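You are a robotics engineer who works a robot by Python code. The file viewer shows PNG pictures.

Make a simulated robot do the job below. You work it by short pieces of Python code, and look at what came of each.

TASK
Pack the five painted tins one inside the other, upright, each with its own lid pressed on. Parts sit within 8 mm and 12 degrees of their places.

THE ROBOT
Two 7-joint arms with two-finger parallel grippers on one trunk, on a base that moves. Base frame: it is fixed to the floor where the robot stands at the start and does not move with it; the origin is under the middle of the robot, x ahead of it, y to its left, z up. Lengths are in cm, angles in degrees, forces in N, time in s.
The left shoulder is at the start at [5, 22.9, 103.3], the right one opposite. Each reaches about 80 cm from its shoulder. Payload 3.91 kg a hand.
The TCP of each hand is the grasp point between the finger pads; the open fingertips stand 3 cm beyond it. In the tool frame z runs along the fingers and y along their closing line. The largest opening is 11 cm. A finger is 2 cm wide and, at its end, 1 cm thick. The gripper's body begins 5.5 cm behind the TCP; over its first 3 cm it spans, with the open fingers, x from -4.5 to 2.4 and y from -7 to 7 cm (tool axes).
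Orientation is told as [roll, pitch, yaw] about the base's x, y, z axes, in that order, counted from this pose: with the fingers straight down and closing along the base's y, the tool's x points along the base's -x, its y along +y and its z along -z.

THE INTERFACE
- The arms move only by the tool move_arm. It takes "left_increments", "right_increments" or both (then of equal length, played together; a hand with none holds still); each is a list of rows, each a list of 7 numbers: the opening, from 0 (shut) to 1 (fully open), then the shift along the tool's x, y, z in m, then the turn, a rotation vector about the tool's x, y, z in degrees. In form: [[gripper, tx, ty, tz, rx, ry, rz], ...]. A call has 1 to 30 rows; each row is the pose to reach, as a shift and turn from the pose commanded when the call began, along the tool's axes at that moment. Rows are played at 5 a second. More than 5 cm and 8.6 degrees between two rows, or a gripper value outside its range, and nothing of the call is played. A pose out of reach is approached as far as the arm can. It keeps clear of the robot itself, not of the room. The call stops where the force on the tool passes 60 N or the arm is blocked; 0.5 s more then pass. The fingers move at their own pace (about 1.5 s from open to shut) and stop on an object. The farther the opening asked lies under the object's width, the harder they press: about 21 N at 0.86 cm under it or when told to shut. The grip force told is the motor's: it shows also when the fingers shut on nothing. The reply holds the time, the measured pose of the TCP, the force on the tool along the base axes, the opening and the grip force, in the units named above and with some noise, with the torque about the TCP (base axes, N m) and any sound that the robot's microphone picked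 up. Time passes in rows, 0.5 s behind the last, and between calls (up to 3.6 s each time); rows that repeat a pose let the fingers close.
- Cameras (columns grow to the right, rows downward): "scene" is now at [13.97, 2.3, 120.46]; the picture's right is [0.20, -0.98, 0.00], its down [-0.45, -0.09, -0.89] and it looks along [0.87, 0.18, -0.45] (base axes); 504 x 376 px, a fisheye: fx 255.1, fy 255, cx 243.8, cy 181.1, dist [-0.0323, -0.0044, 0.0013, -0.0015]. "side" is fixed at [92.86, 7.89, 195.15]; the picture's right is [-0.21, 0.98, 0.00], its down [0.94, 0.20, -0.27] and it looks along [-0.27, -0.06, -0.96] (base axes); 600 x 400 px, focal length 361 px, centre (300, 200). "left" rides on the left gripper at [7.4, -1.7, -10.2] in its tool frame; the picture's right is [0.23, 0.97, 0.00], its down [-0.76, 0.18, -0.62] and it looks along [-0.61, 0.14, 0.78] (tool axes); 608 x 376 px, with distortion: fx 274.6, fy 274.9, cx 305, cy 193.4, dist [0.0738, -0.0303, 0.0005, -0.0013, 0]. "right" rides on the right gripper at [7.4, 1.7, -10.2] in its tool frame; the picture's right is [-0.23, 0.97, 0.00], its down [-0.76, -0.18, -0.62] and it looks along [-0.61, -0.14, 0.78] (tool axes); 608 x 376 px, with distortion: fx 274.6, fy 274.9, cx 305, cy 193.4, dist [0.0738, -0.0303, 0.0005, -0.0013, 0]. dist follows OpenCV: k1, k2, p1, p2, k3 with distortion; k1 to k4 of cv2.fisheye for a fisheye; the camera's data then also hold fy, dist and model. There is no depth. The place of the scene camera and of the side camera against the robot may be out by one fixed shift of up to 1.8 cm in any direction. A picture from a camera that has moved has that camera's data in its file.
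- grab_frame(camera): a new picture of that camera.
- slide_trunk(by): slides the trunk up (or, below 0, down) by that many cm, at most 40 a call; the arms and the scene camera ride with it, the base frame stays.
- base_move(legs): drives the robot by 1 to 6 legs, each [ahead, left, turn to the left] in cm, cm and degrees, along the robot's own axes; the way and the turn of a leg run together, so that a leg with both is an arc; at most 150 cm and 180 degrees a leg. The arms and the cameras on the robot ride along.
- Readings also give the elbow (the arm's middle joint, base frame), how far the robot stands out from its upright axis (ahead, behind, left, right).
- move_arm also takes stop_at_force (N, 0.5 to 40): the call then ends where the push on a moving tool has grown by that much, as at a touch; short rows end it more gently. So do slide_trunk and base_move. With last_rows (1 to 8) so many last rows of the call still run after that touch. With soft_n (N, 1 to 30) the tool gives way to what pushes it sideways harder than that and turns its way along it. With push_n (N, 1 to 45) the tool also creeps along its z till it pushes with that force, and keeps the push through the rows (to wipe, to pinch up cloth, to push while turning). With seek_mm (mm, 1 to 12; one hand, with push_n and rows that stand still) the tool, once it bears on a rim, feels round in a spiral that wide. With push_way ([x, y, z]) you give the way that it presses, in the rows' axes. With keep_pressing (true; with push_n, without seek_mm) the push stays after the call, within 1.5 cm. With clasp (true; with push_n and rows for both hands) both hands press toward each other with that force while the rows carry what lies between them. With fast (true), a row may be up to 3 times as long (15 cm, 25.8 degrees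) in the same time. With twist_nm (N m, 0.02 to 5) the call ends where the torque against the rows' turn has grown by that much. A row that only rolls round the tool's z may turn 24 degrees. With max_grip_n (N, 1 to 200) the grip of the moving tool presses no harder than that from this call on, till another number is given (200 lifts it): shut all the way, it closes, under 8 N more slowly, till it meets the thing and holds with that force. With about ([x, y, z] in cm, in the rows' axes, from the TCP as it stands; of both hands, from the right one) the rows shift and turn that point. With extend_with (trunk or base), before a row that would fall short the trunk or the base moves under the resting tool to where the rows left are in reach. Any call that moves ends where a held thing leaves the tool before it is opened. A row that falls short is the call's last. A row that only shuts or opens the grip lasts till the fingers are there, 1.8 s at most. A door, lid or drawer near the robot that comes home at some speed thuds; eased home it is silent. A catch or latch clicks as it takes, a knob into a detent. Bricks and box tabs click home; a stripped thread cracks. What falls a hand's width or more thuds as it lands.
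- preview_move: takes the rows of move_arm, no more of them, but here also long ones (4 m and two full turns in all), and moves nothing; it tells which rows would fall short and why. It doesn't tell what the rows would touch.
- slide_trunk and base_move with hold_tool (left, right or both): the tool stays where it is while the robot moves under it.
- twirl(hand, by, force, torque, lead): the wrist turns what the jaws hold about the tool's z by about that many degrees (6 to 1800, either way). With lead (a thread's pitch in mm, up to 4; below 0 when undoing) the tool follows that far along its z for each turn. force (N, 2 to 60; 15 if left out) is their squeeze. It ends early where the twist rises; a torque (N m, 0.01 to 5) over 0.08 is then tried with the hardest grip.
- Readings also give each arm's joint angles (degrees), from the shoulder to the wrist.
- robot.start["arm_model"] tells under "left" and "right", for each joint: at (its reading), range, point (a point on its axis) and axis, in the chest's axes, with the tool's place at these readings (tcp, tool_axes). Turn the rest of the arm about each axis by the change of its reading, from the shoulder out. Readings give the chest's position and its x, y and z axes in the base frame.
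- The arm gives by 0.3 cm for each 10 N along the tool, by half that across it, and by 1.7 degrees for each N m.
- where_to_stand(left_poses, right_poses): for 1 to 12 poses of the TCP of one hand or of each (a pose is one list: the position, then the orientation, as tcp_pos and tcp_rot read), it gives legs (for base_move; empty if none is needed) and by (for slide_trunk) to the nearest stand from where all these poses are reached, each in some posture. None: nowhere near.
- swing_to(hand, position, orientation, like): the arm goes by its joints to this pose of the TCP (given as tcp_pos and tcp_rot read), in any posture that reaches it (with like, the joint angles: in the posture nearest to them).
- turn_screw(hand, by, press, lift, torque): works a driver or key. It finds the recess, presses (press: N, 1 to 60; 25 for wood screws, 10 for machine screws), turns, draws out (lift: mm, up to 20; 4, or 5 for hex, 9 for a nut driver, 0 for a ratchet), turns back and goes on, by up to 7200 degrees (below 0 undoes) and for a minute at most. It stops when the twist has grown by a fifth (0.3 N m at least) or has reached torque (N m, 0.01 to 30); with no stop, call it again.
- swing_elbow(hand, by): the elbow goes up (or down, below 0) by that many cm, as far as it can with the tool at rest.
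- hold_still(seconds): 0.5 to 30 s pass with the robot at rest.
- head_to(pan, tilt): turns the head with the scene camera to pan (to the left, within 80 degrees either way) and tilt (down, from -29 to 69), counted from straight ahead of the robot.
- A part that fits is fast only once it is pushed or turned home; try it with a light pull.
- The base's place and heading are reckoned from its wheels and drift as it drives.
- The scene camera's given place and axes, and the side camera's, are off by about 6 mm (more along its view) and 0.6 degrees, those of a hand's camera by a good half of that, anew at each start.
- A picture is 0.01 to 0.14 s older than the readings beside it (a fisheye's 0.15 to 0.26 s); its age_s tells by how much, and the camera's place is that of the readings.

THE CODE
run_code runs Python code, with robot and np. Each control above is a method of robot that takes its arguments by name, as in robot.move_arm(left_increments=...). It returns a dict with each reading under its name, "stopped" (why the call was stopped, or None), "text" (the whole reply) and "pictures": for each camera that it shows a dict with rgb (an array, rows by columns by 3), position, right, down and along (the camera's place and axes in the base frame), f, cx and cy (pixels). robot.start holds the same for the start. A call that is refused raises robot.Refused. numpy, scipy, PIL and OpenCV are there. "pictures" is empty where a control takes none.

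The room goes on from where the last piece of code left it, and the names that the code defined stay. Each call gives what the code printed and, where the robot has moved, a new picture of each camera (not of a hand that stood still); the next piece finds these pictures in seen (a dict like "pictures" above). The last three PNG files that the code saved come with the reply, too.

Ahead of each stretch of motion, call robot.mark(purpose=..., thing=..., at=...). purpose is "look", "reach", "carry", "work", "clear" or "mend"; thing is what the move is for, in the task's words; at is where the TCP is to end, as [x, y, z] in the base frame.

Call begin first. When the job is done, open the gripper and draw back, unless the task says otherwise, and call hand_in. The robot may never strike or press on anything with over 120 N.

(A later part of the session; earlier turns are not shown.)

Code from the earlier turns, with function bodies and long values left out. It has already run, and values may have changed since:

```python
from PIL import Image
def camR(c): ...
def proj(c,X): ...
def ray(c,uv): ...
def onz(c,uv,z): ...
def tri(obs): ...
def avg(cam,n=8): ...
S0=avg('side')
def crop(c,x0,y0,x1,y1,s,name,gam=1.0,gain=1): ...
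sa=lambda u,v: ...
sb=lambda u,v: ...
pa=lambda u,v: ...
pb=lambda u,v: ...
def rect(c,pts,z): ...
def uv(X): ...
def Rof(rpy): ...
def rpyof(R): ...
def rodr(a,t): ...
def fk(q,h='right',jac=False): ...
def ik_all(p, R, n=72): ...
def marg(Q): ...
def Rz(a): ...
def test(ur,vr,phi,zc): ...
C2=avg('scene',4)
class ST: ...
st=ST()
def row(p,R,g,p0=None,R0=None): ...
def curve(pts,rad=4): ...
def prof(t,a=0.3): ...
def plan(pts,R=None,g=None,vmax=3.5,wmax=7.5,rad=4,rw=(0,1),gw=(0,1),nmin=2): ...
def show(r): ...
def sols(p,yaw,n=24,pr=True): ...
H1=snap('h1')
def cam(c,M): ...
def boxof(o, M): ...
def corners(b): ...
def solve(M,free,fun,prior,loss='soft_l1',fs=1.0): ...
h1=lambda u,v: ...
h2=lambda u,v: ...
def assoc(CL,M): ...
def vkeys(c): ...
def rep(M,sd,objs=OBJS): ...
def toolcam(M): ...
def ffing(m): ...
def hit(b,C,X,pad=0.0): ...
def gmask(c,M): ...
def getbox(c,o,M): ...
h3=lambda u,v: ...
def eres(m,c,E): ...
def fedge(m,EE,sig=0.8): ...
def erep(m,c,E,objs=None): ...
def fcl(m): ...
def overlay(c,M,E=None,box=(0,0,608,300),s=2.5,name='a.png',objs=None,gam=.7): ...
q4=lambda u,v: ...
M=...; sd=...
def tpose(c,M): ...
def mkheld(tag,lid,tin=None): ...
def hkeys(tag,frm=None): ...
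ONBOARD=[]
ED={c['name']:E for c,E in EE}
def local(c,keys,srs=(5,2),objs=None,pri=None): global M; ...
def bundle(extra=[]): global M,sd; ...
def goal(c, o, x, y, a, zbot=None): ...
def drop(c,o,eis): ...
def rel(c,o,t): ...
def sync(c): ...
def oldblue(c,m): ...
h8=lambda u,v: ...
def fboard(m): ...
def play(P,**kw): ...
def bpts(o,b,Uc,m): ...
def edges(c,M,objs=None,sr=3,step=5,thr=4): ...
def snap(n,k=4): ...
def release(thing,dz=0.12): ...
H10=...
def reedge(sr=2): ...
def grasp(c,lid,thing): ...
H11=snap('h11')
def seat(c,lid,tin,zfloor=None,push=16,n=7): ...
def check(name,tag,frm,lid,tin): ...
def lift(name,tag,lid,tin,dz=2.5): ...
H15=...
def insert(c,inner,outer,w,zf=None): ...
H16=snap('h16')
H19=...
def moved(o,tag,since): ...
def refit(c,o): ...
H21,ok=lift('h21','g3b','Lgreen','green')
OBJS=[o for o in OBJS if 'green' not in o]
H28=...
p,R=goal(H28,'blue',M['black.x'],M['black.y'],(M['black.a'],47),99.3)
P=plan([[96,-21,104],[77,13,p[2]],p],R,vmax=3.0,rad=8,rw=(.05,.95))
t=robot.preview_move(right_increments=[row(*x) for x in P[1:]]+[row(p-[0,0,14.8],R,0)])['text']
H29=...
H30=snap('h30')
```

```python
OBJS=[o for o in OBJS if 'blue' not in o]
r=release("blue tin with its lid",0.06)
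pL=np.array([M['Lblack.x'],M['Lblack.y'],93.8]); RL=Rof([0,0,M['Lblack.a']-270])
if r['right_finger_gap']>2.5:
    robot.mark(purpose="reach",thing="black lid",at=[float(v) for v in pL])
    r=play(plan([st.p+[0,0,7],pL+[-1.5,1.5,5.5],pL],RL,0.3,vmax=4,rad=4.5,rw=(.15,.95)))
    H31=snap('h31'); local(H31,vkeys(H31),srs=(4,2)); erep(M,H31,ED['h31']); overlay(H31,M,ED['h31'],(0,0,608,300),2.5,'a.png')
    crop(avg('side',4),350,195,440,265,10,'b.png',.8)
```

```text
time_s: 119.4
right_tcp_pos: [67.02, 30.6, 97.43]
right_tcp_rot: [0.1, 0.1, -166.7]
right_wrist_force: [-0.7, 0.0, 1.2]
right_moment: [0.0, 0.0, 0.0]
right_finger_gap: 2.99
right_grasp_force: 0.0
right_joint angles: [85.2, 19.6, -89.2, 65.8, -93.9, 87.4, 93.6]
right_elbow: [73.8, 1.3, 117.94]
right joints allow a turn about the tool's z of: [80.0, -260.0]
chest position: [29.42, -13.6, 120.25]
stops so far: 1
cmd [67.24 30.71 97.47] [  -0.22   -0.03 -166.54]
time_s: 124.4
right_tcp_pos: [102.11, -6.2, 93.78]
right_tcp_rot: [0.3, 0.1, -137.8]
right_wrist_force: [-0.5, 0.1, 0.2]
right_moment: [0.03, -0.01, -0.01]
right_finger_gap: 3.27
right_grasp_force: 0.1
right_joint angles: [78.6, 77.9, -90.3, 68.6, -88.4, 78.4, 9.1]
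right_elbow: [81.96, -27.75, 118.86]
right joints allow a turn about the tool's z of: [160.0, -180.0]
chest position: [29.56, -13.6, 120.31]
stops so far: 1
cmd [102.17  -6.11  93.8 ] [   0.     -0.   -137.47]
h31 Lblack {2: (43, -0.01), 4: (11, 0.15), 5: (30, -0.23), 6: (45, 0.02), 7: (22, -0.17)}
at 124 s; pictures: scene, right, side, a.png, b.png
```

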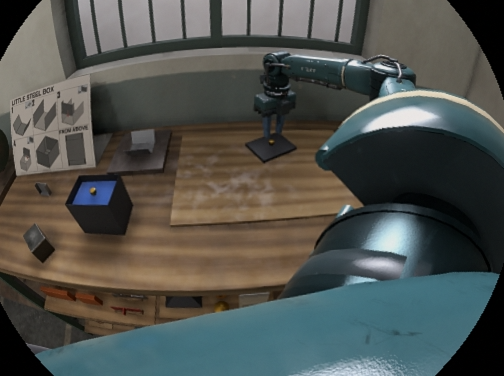

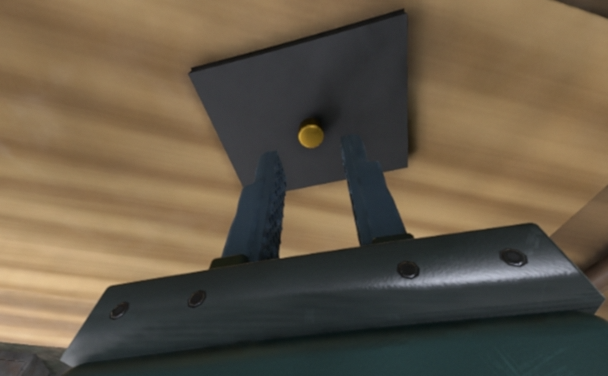

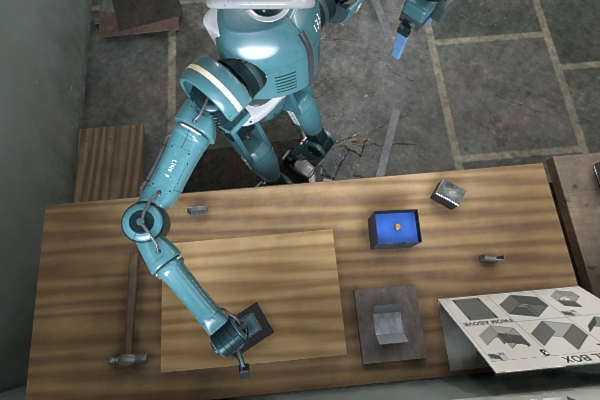

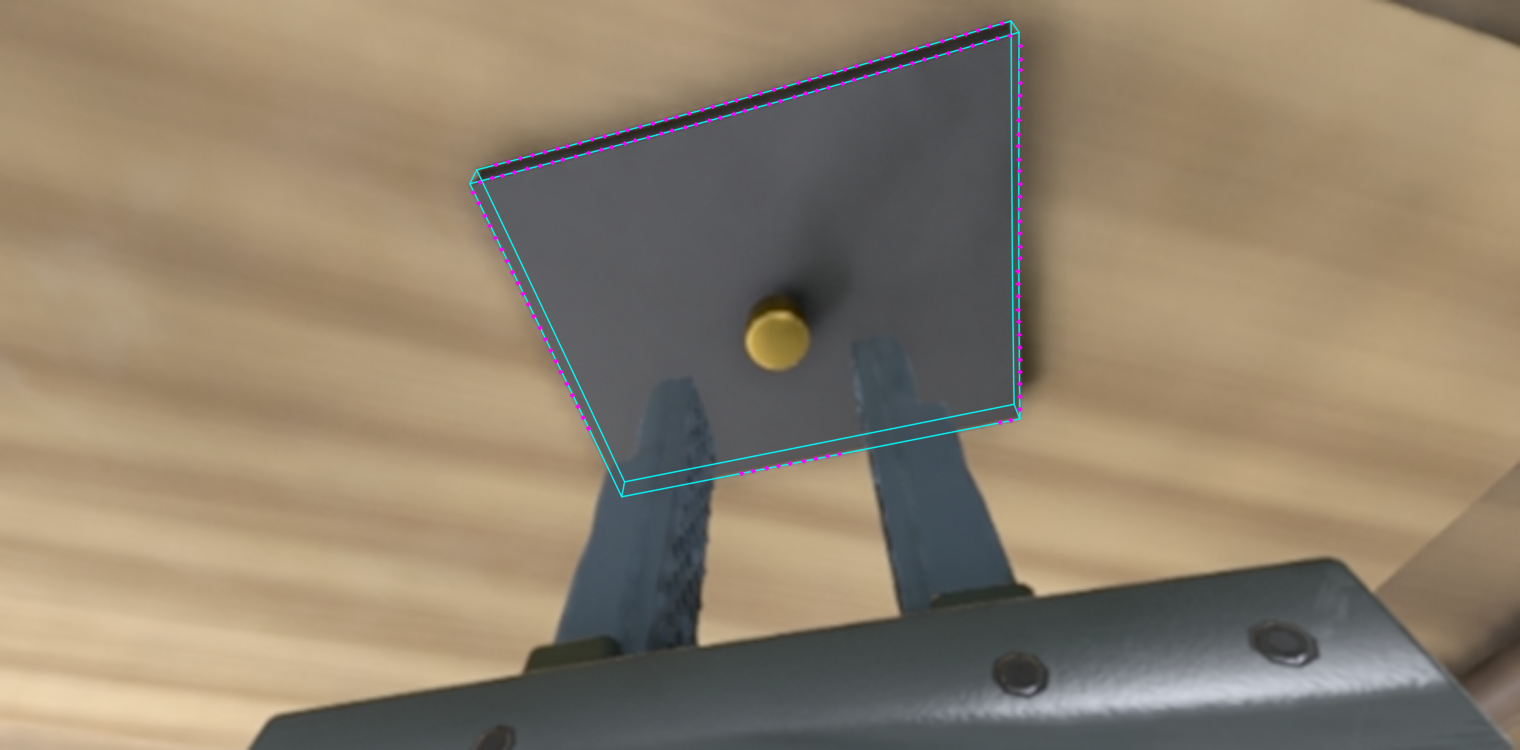

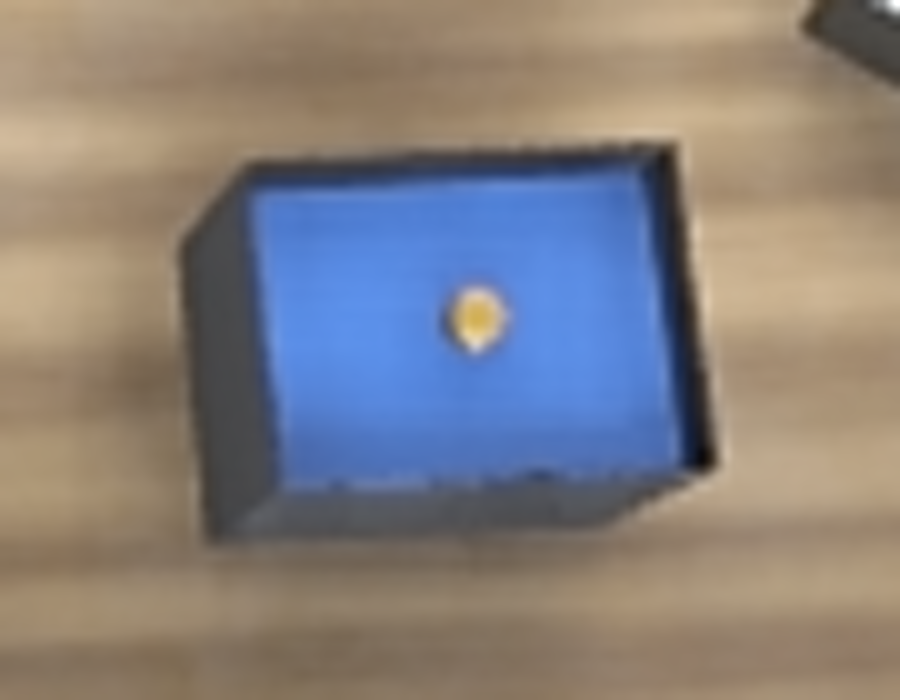

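```python
bundle(); r=grasp(H31,'Lblack','black lid')
H32=snap('h32'); H32['held']=mkheld('g5','Lblack'); ks=hkeys('g5'); ONBOARD.append((H32,'Lblack'))
local(H32,ks+vkeys(H32)); erep(M,H32,ED['h32']); bundle(); print(np.array([M[k] for k in ks]))
if 1.3<r['right_finger_gap']<1.9:
    p,R=goal(H32,'Lblack',M['black.x'],M['black.y'],(M['black.a'],-29),M['zt']+M['black.H']+2.2); print(p,rpyof(R))
    robot.mark(purpose="carry",thing="black lid",at=[float(v) for v in p])
    r=play(plan([st.p+[0,0,5],[80,17,p[2]+0.5],p],R,vmax=3.6,rad=5,rw=(.1,.9)))
    H33=snap('h33'); H33['held']=mkheld('g5','Lblack'); H33['skip']=[('Lblack',0)]
    local(H33,vkeys(H33)); bundle(); erep(M,H33,ED['h33']); rel(H33,'Lblack','black'); print(np.array([M[k] for k in vkeys(H33)]))
    refit(H33,'black'); rel(H33,'Lblack','black')
    overlay(H33,M,ED['h33'],(120,0,480,260),4,'a.png',gam=.8)
```

```text
grasp [102.3   -6.08  89.94] [  -0.43   -0.05 -137.2 ]
time_s: 126.5
right_tcp_pos: [102.18, -6.29, 89.85]
right_tcp_rot: [-0.1, 0.1, -137.5]
right_wrist_force: [-0.6, 0.2, 1.5]
right_moment: [-0.01, -0.02, -0.02]
right_finger_gap: 3.27
right_grasp_force: 0.0
right_joint angles: [73.7, 75.7, -91.4, 65.3, -86.3, 72.7, 7.2]
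right_elbow: [81.95, -26.87, 117.9]
right joints allow a turn about the tool's z of: [160.0, -180.0]
chest position: [29.54, -13.61, 120.32]
stops so far: 1
cmd [102.3   -6.08  89.94] [  -0.43   -0.05 -137.2 ]
time_s: 127.0
right_tcp_pos: [102.3, -6.27, 89.79]
right_tcp_rot: [0.0, 0.1, -137.5]
right_wrist_force: [-0.3, -0.6, -0.3]
right_mean force: [0.22, 0.11, 0.6]
right_moment: [-0.01, 0.01, 0.02]
right_finger_gap: 1.51
right_grasp_force: 21.3
right_joint angles: [73.7, 75.6, -91.4, 65.3, -86.4, 72.8, 7.4]
right_elbow: [82.12, -26.79, 117.83]
right joints allow a turn about the tool's z of: [160.0, -180.0]
chest position: [29.56, -13.6, 120.31]
stops so far: 1
cmd [102.3   -6.08  89.94] [  -0.43   -0.05 -137.2 ]
h32 Lblack {0: (54, -0.09), 4: (55, 0.11), 5: (30, -0.02), 6: (11, 0.06), 7: (35, 0.0)}
[ 0.07  0.03  3.08 -0.05  0.06  0.13]
[ 67.33  30.88 102.3 ] [  -0.41   -0.18 -166.4 ]
time_s: 131.7
right_tcp_pos: [67.24, 30.75, 102.06]
right_tcp_rot: [-0.6, -0.1, -166.2]
right_wrist_force: [0.8, 0.6, -1.0]
right_moment: [-0.01, -0.03, -0.02]
right_finger_gap: 1.5
right_grasp_force: 21.2
right_joint angles: [89.3, 20.0, -87.3, 66.2, -91.5, 91.4, 93.0]
right_elbow: [74.03, 1.42, 119.95]
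right joints allow a turn about the tool's z of: [80.0, -260.0]
chest position: [29.5, -13.58, 120.33]
stops so far: 1
cmd [ 67.33  30.88 102.3 ] [  -0.41   -0.18 -166.4 ]
h33 black {2: (28, -0.03), 10: (7, 0.1), 11: (10, 0.04)}
h33 Lblack {4: (54, 0.73), 5: (30, -0.03), 6: (6, -0.06), 7: (35, 0.1)}
Lblack vs black long,short [ 0.12 -0.13] bottom over rim 2.04 over floor 13.10 tilt [0.12 0.5 ] yaw 0.45
[ 0.02 -0.01  0.   -0.    0.    0.01]
h33 black {2: (28, -0.05), 10: (7, 0.04), 11: (10, 0.06)}
Lblack vs black long,short [ 0.12 -0.13] bottom over rim 2.04 over floor 13.10 tilt [0.12 0.5 ] yaw 0.47
at 132 s; pictures: scene, right, side, a.png
```

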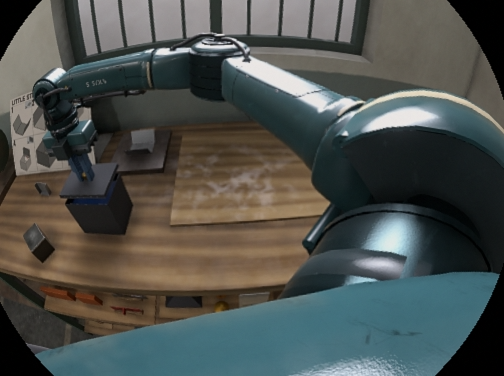

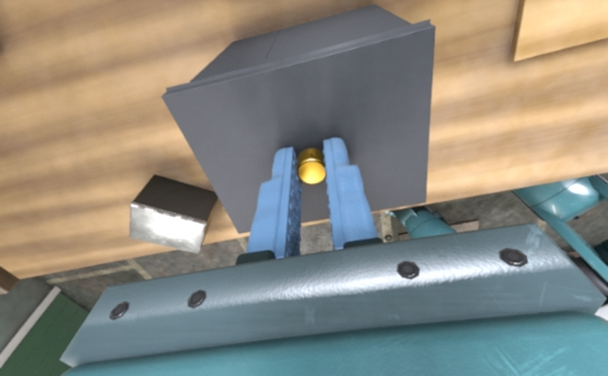

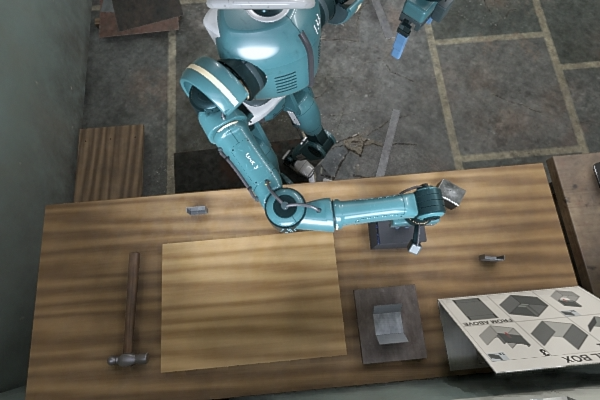

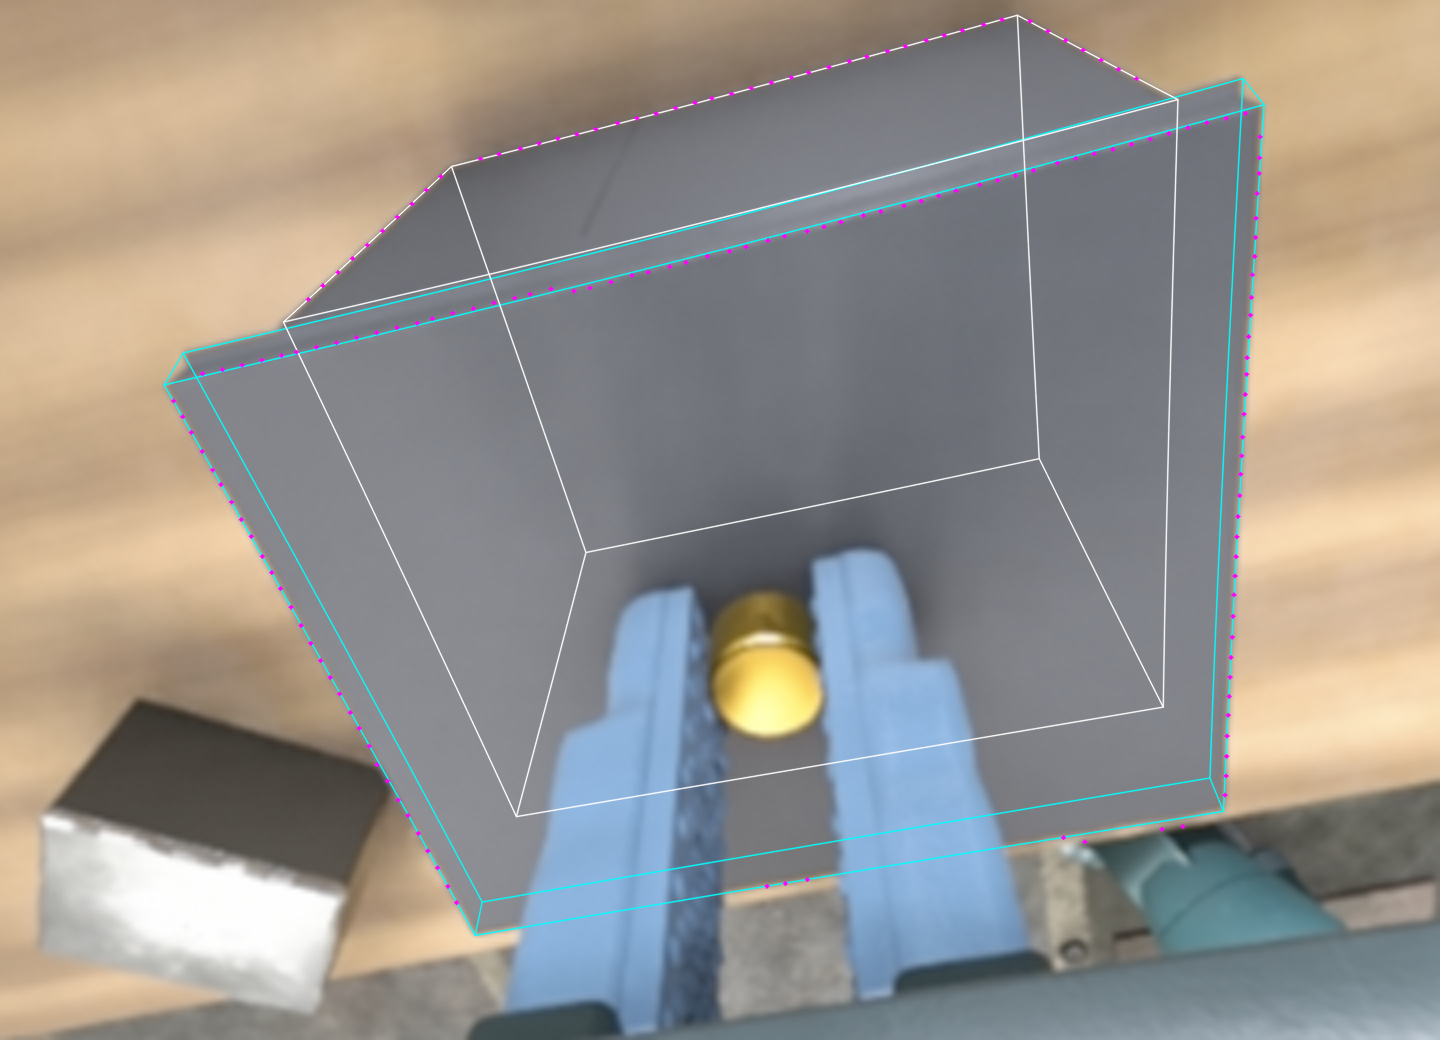

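```python
r=seat(H33,'Lblack','black',zfloor=M['zt'],push=20); H34=check('h34','g5b','g5','Lblack','black'); crop(H34,120,0,480,260,4,'b.png',.9)
```

```text
rim-level tcp [ 67.23  30.77 100.26] [   0.09   -0.3  -166.87] home z 99.46401839924631
time_s: 133.6
right_tcp_pos: [67.29, 30.61, 100.26]
right_tcp_rot: [0.2, -0.1, -167.0]
right_wrist_force: [0.2, 0.1, -1.2]
right_moment: [-0.05, 0.02, 0.04]
right_finger_gap: 1.5
right_grasp_force: 21.0
right_joint angles: [87.8, 19.6, -88.1, 65.7, -92.2, 90.4, 93.8]
right_elbow: [74.2, 0.95, 119.36]
right joints allow a turn about the tool's z of: [80.0, -260.0]
chest position: [29.51, -13.59, 120.33]
stops so far: 1
cmd [ 67.23  30.77 100.36] [   0.09   -0.3  -166.87]
time_s: 135.3
right_tcp_pos: [67.08, 30.72, 99.25]
right_tcp_rot: [-0.2, 0.1, -167.0]
right_wrist_force: [1.5, -2.9, 18.0]
right_mean force: [0.07, -1.64, 10.84]
right_moment: [-0.11, -0.01, 0.0]
right_finger_gap: 1.51
right_grasp_force: 20.9
right_joint angles: [86.8, 19.5, -88.4, 65.5, -93.0, 89.2, 93.7]
right_elbow: [73.81, 1.43, 118.65]
right joints allow a turn about the tool's z of: [80.0, -260.0]
chest position: [29.37, -13.61, 120.35]
heard: snap
stops so far: 1
cmd [67.23 30.77 98.85] [   0.09   -0.3  -166.87]
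Lblack vs black long,short [0.01 0.03] bottom over rim -0.74 over floor 10.32 tilt [0.24 0.04] yaw -0.48
h34 black {2: (31, -0.05), 10: (7, 0.01), 11: (8, -0.06)}
h34 Lblack {4: (56, 0.02), 5: (30, -0.01), 6: (11, 0.16), 7: (34, -0.02)}
[ 0.06  0.01  3.09 -0.23 -0.07  0.16]
at 135 s; pictures: scene, right, side, b.png
```

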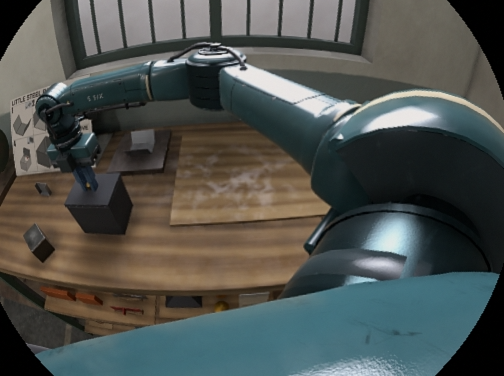

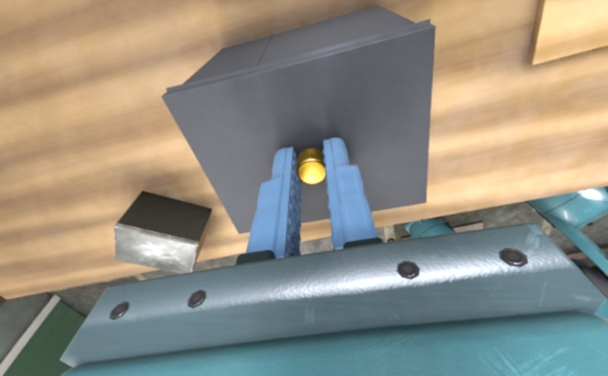

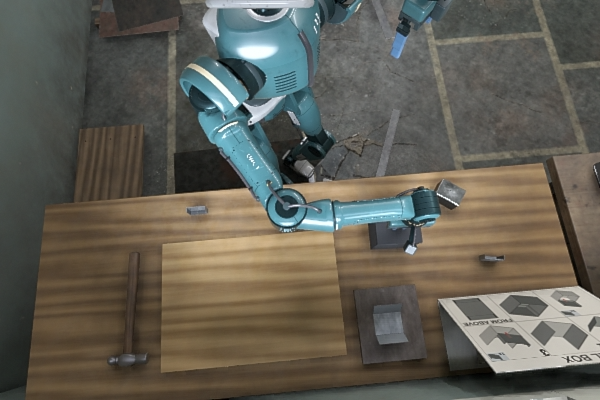

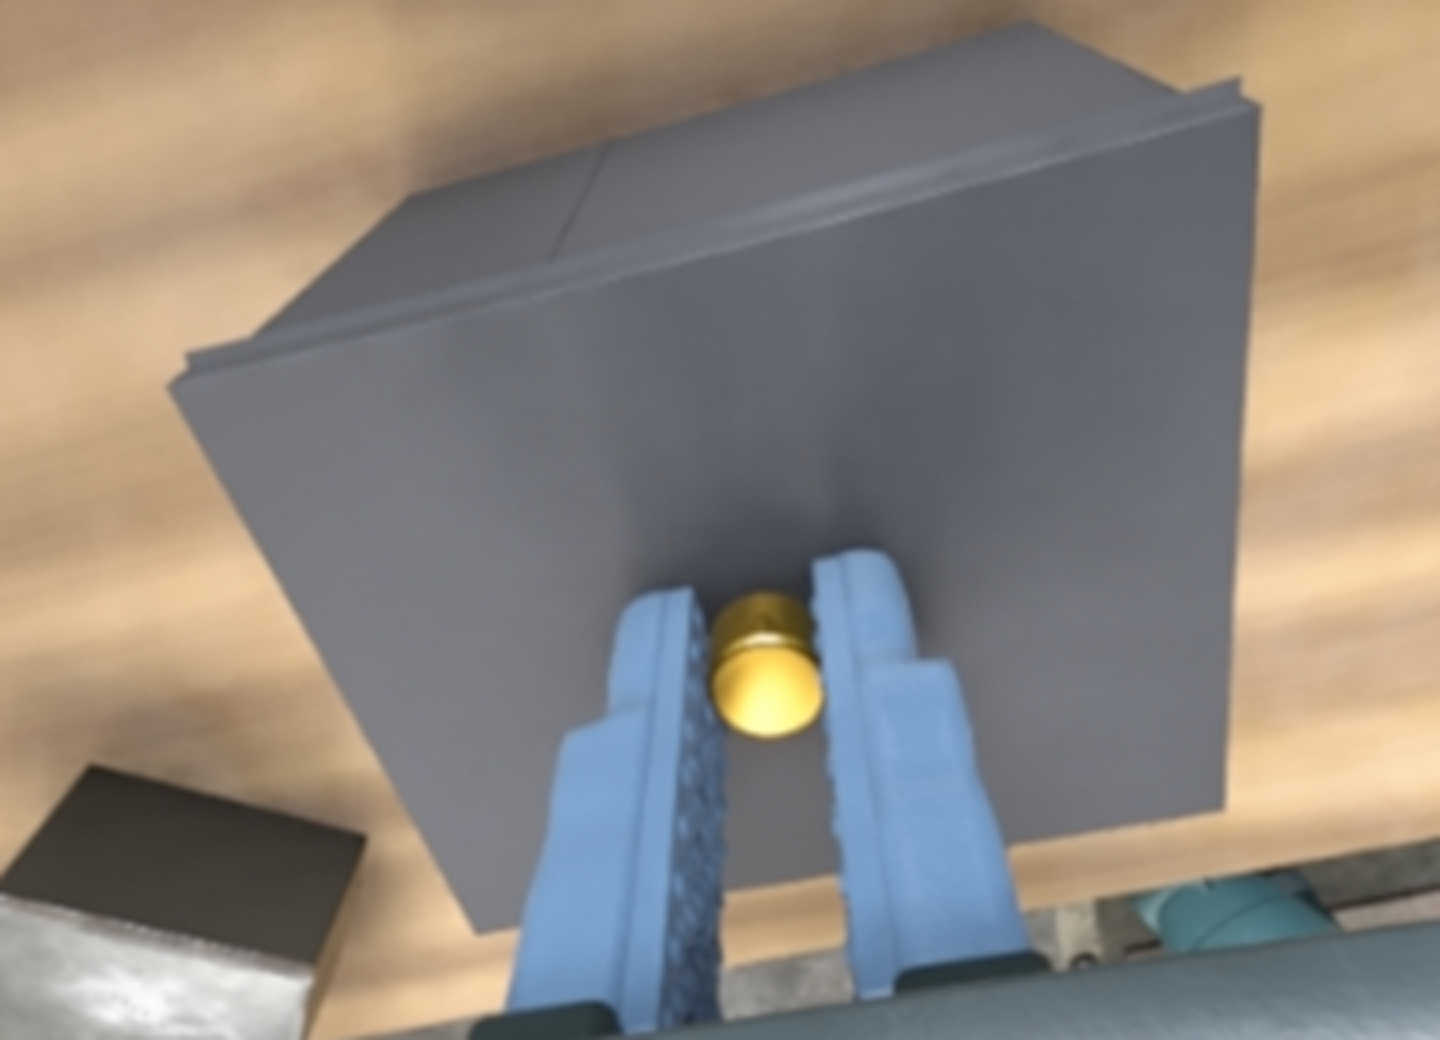

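```python
robot.mark(purpose="work",thing="black lid",at=[67.15,30.7,99.5])
p0=st.p.copy(); r=play([(p0+[0,0,d],st.R,0.0) for d in (0.45,0.9,0.9,0.9)])
H35=check('h35','g5c','g5','Lblack','black')
```

```text
time_s: 136.2
right_tcp_pos: [67.08, 30.72, 99.25]
right_tcp_rot: [-0.1, 0.0, -167.0]
right_wrist_force: [0.4, -1.9, 2.6]
right_mean force: [-0.39, -1.59, 2.8]
right_moment: [0.05, -0.06, -0.02]
right_finger_gap: 1.5
right_grasp_force: 20.9
right_joint angles: [86.9, 19.6, -88.4, 65.9, -92.9, 89.3, 93.9]
right_elbow: [73.95, 1.62, 118.93]
right joints allow a turn about the tool's z of: [80.0, -260.0]
chest position: [29.53, -13.59, 120.29]
stops so far: 1
cmd [67.23 30.77 99.75] [   0.09   -0.3  -166.87]
Lblack vs black long,short [-0.03  0.04] bottom over rim -0.81 over floor 10.25 tilt [ 0.25 -0.03] yaw -0.44
h35 black {2: (31, -0.04), 10: (7, -0.28), 11: (9, 0.4)}
h35 Lblack {4: (56, 0.02), 5: (30, -0.02), 6: (11, 0.21), 7: (34, -0.02)}
[ 0.06  0.01  3.09 -0.21 -0.02  0.22]
at 136 s; pictures: scene, side
```

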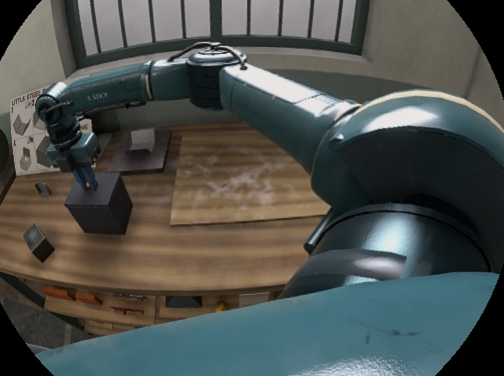

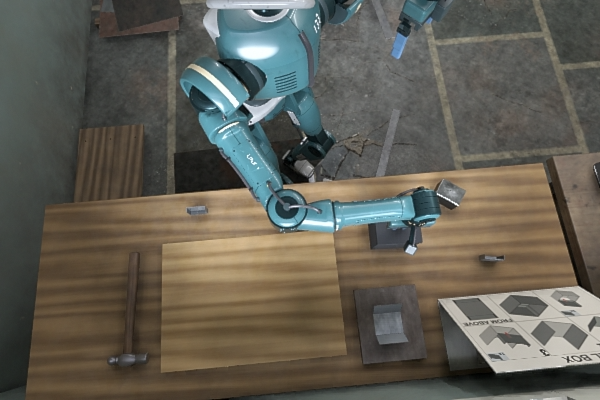

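```python
p0=st.p.copy(); r=play([(p0+[0,0,d],st.R,0.0) for d in (0.55,0.55,0.55)])
H36=check('h36','g5d','g5','Lblack','black')
```

```text
time_s: 136.9
right_tcp_pos: [67.09, 30.73, 99.25]
right_tcp_rot: [0.1, -0.1, -167.1]
right_wrist_force: [-0.8, -1.6, -9.4]
right_mean force: [-0.72, -0.62, -7.94]
right_moment: [0.07, -0.01, 0.01]
right_finger_gap: 1.51
right_grasp_force: 21.4
right_joint angles: [87.0, 19.6, -88.4, 65.9, -92.7, 89.5, 94.0]
right_elbow: [73.75, 1.23, 118.74]
right joints allow a turn about the tool's z of: [80.0, -260.0]
chest position: [29.58, -13.48, 120.35]
stops so far: 1
cmd [ 67.23  30.77 100.3 ] [   0.09   -0.3  -166.87]
Lblack vs black long,short [0.01 0.03] bottom over rim -0.84 over floor 10.22 tilt [ 0.18 -0.15] yaw -0.40
h36 black {2: (32, -0.1), 10: (7, 0.04), 11: (8, 0.11)}
h36 Lblack {4: (55, 0.03), 5: (30, -0.01), 6: (10, 0.34), 7: (34, -0.05)}
[ 0.06  0.    3.08 -0.2   0.06  0.34]
at 137 s; pictures: scene, side
```

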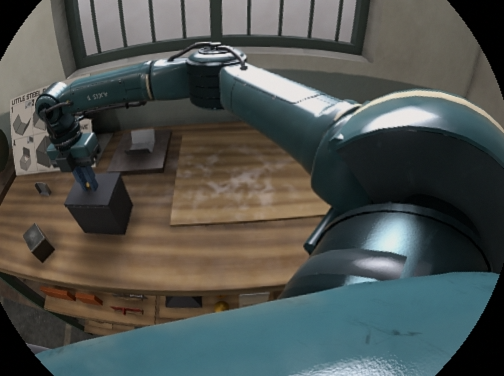

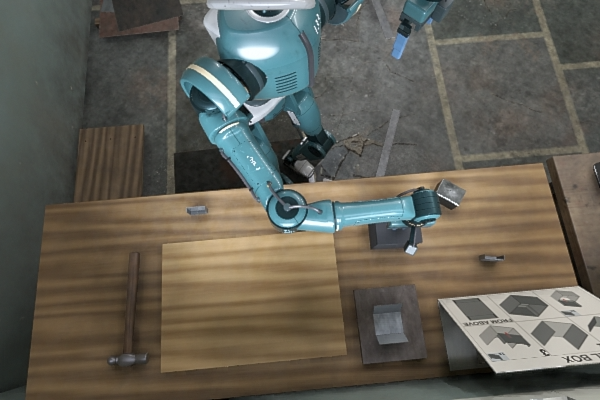

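```python
r=release("black lid",0.35)
pe=np.array([69,16,111.])
if r['right_finger_gap']>2.5:
    robot.mark(purpose="clear",thing="black lid",at=[float(v) for v in pe])
    r=play(plan([st.p+[0,0,9],pe],None,1.0,vmax=3.2,rad=5))
    Sf=avg('side',4); Cf=avg('scene',4)
    Image.fromarray(np.vstack([crop(S0,20,150,600,400,2,None),crop(Sf,20,150,600,400,2,None)])).save('a.png')
    Image.fromarray(np.hstack([crop(C2,0,70,180,280,4,None,.7),crop(Cf,0,70,180,280,4,None,.7)])).save('b.png')
```

```text
time_s: 138.5
right_tcp_pos: [67.1, 30.74, 99.26]
right_tcp_rot: [0.1, -0.1, -167.1]
right_wrist_force: [-0.5, -0.1, 2.1]
right_moment: [0.06, -0.01, -0.02]
right_finger_gap: 3.01
right_grasp_force: 0.0
right_joint angles: [86.9, 19.5, -88.4, 65.6, -92.7, 89.5, 93.7]
right_elbow: [73.66, 1.63, 118.67]
right joints allow a turn about the tool's z of: [80.0, -260.0]
chest position: [29.5, -13.59, 120.33]
stops so far: 1
cmd [67.23 30.77 99.95] [   0.09   -0.3  -166.87]
time_s: 141.0
right_tcp_pos: [68.91, 15.78, 110.31]
right_tcp_rot: [0.0, 0.1, -167.0]
right_wrist_force: [0.8, -0.3, 0.1]
right_moment: [-0.02, -0.01, -0.02]
right_finger_gap: 10.88
right_grasp_force: 0.1
right_joint angles: [95.8, 46.0, -81.0, 103.4, -83.1, 101.8, 106.1]
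right_elbow: [81.36, -10.6, 122.96]
right joints allow a turn about the tool's z of: [60.0, -270.0]
chest position: [29.5, -13.59, 120.33]
stops so far: 1
cmd [ 69.  16. 111.] [   0.09   -0.3  -166.87]
at 141 s; pictures: scene, right, side, a.png, b.png
```

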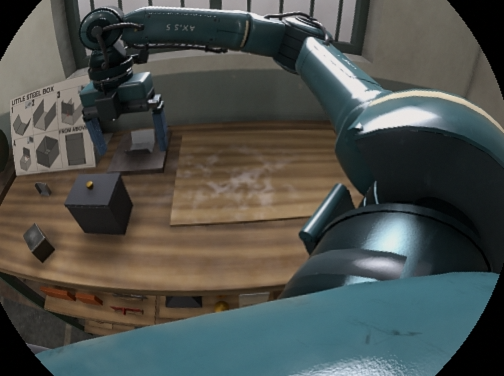

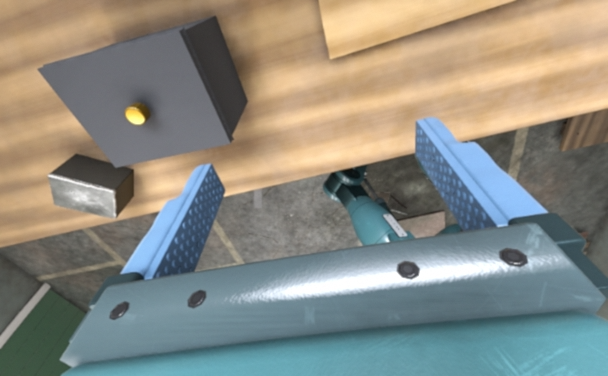

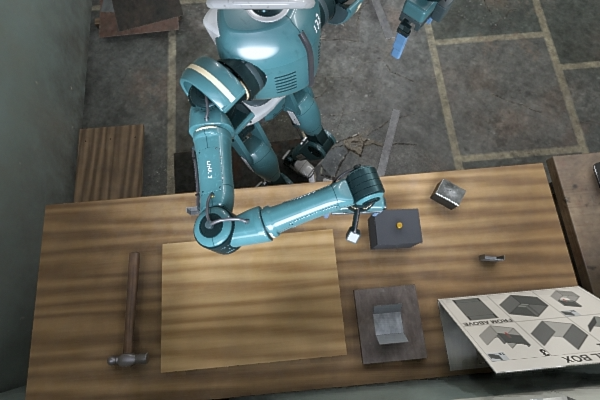

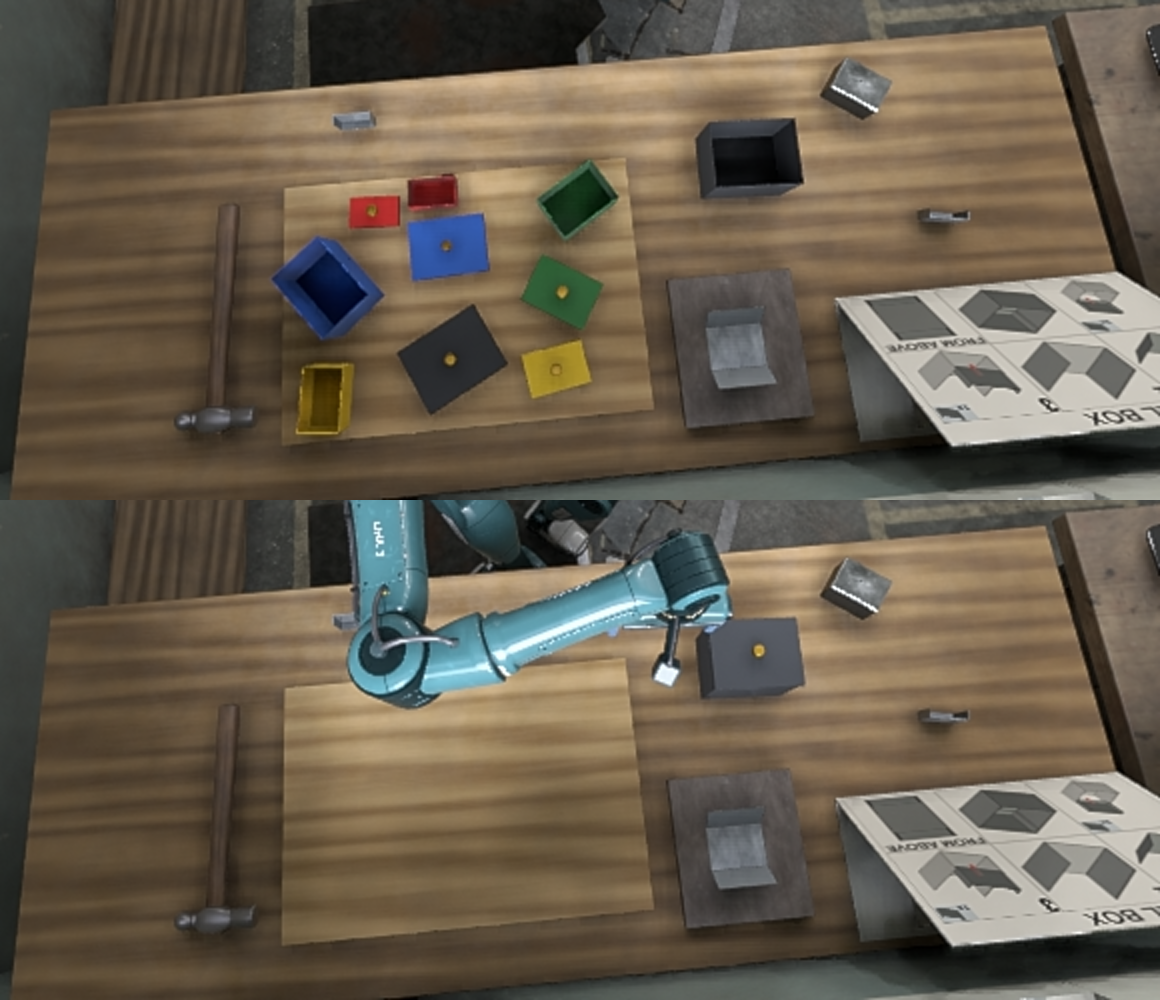

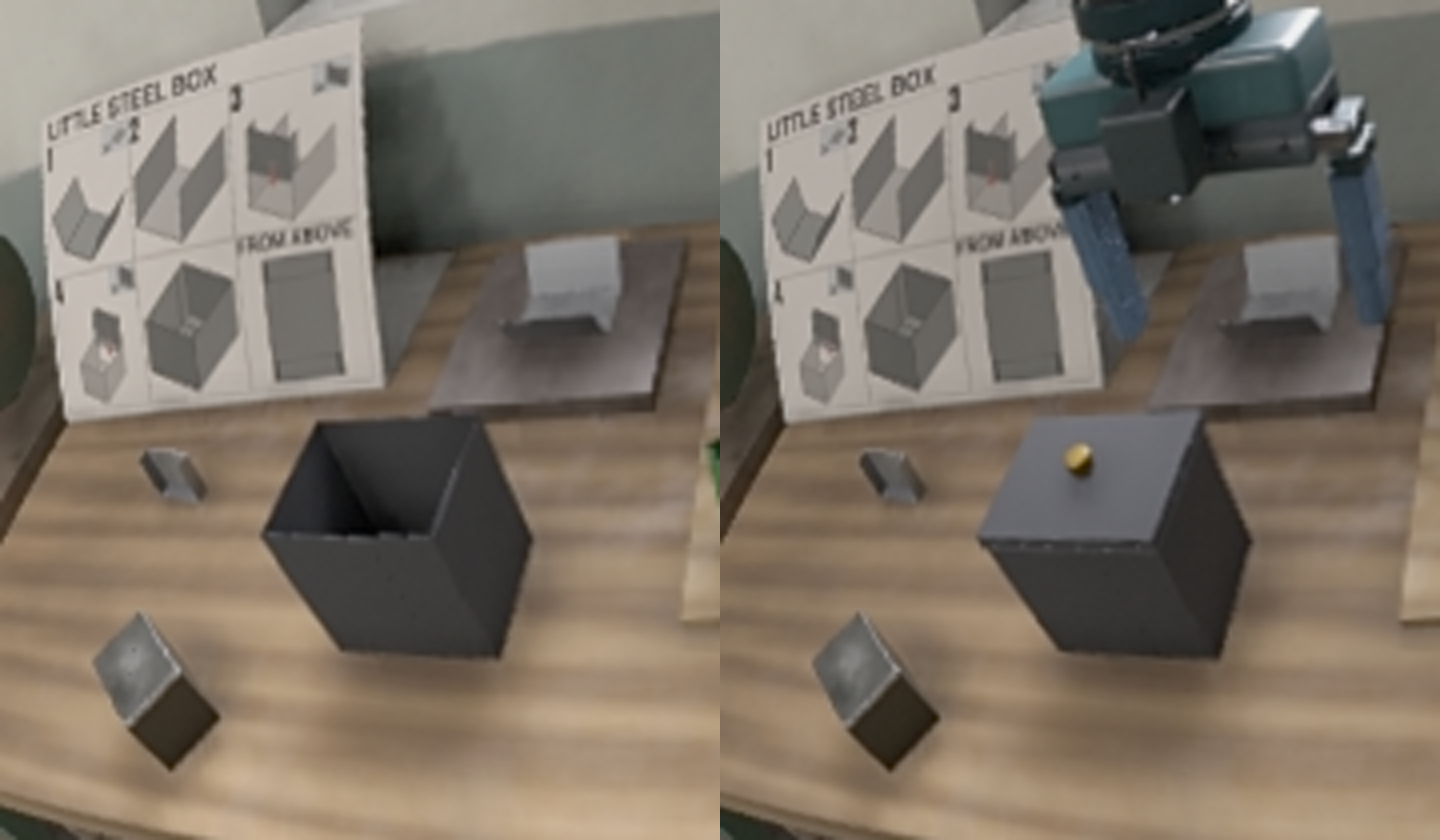

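Request:
hand_in()

```text
Handed in.
```

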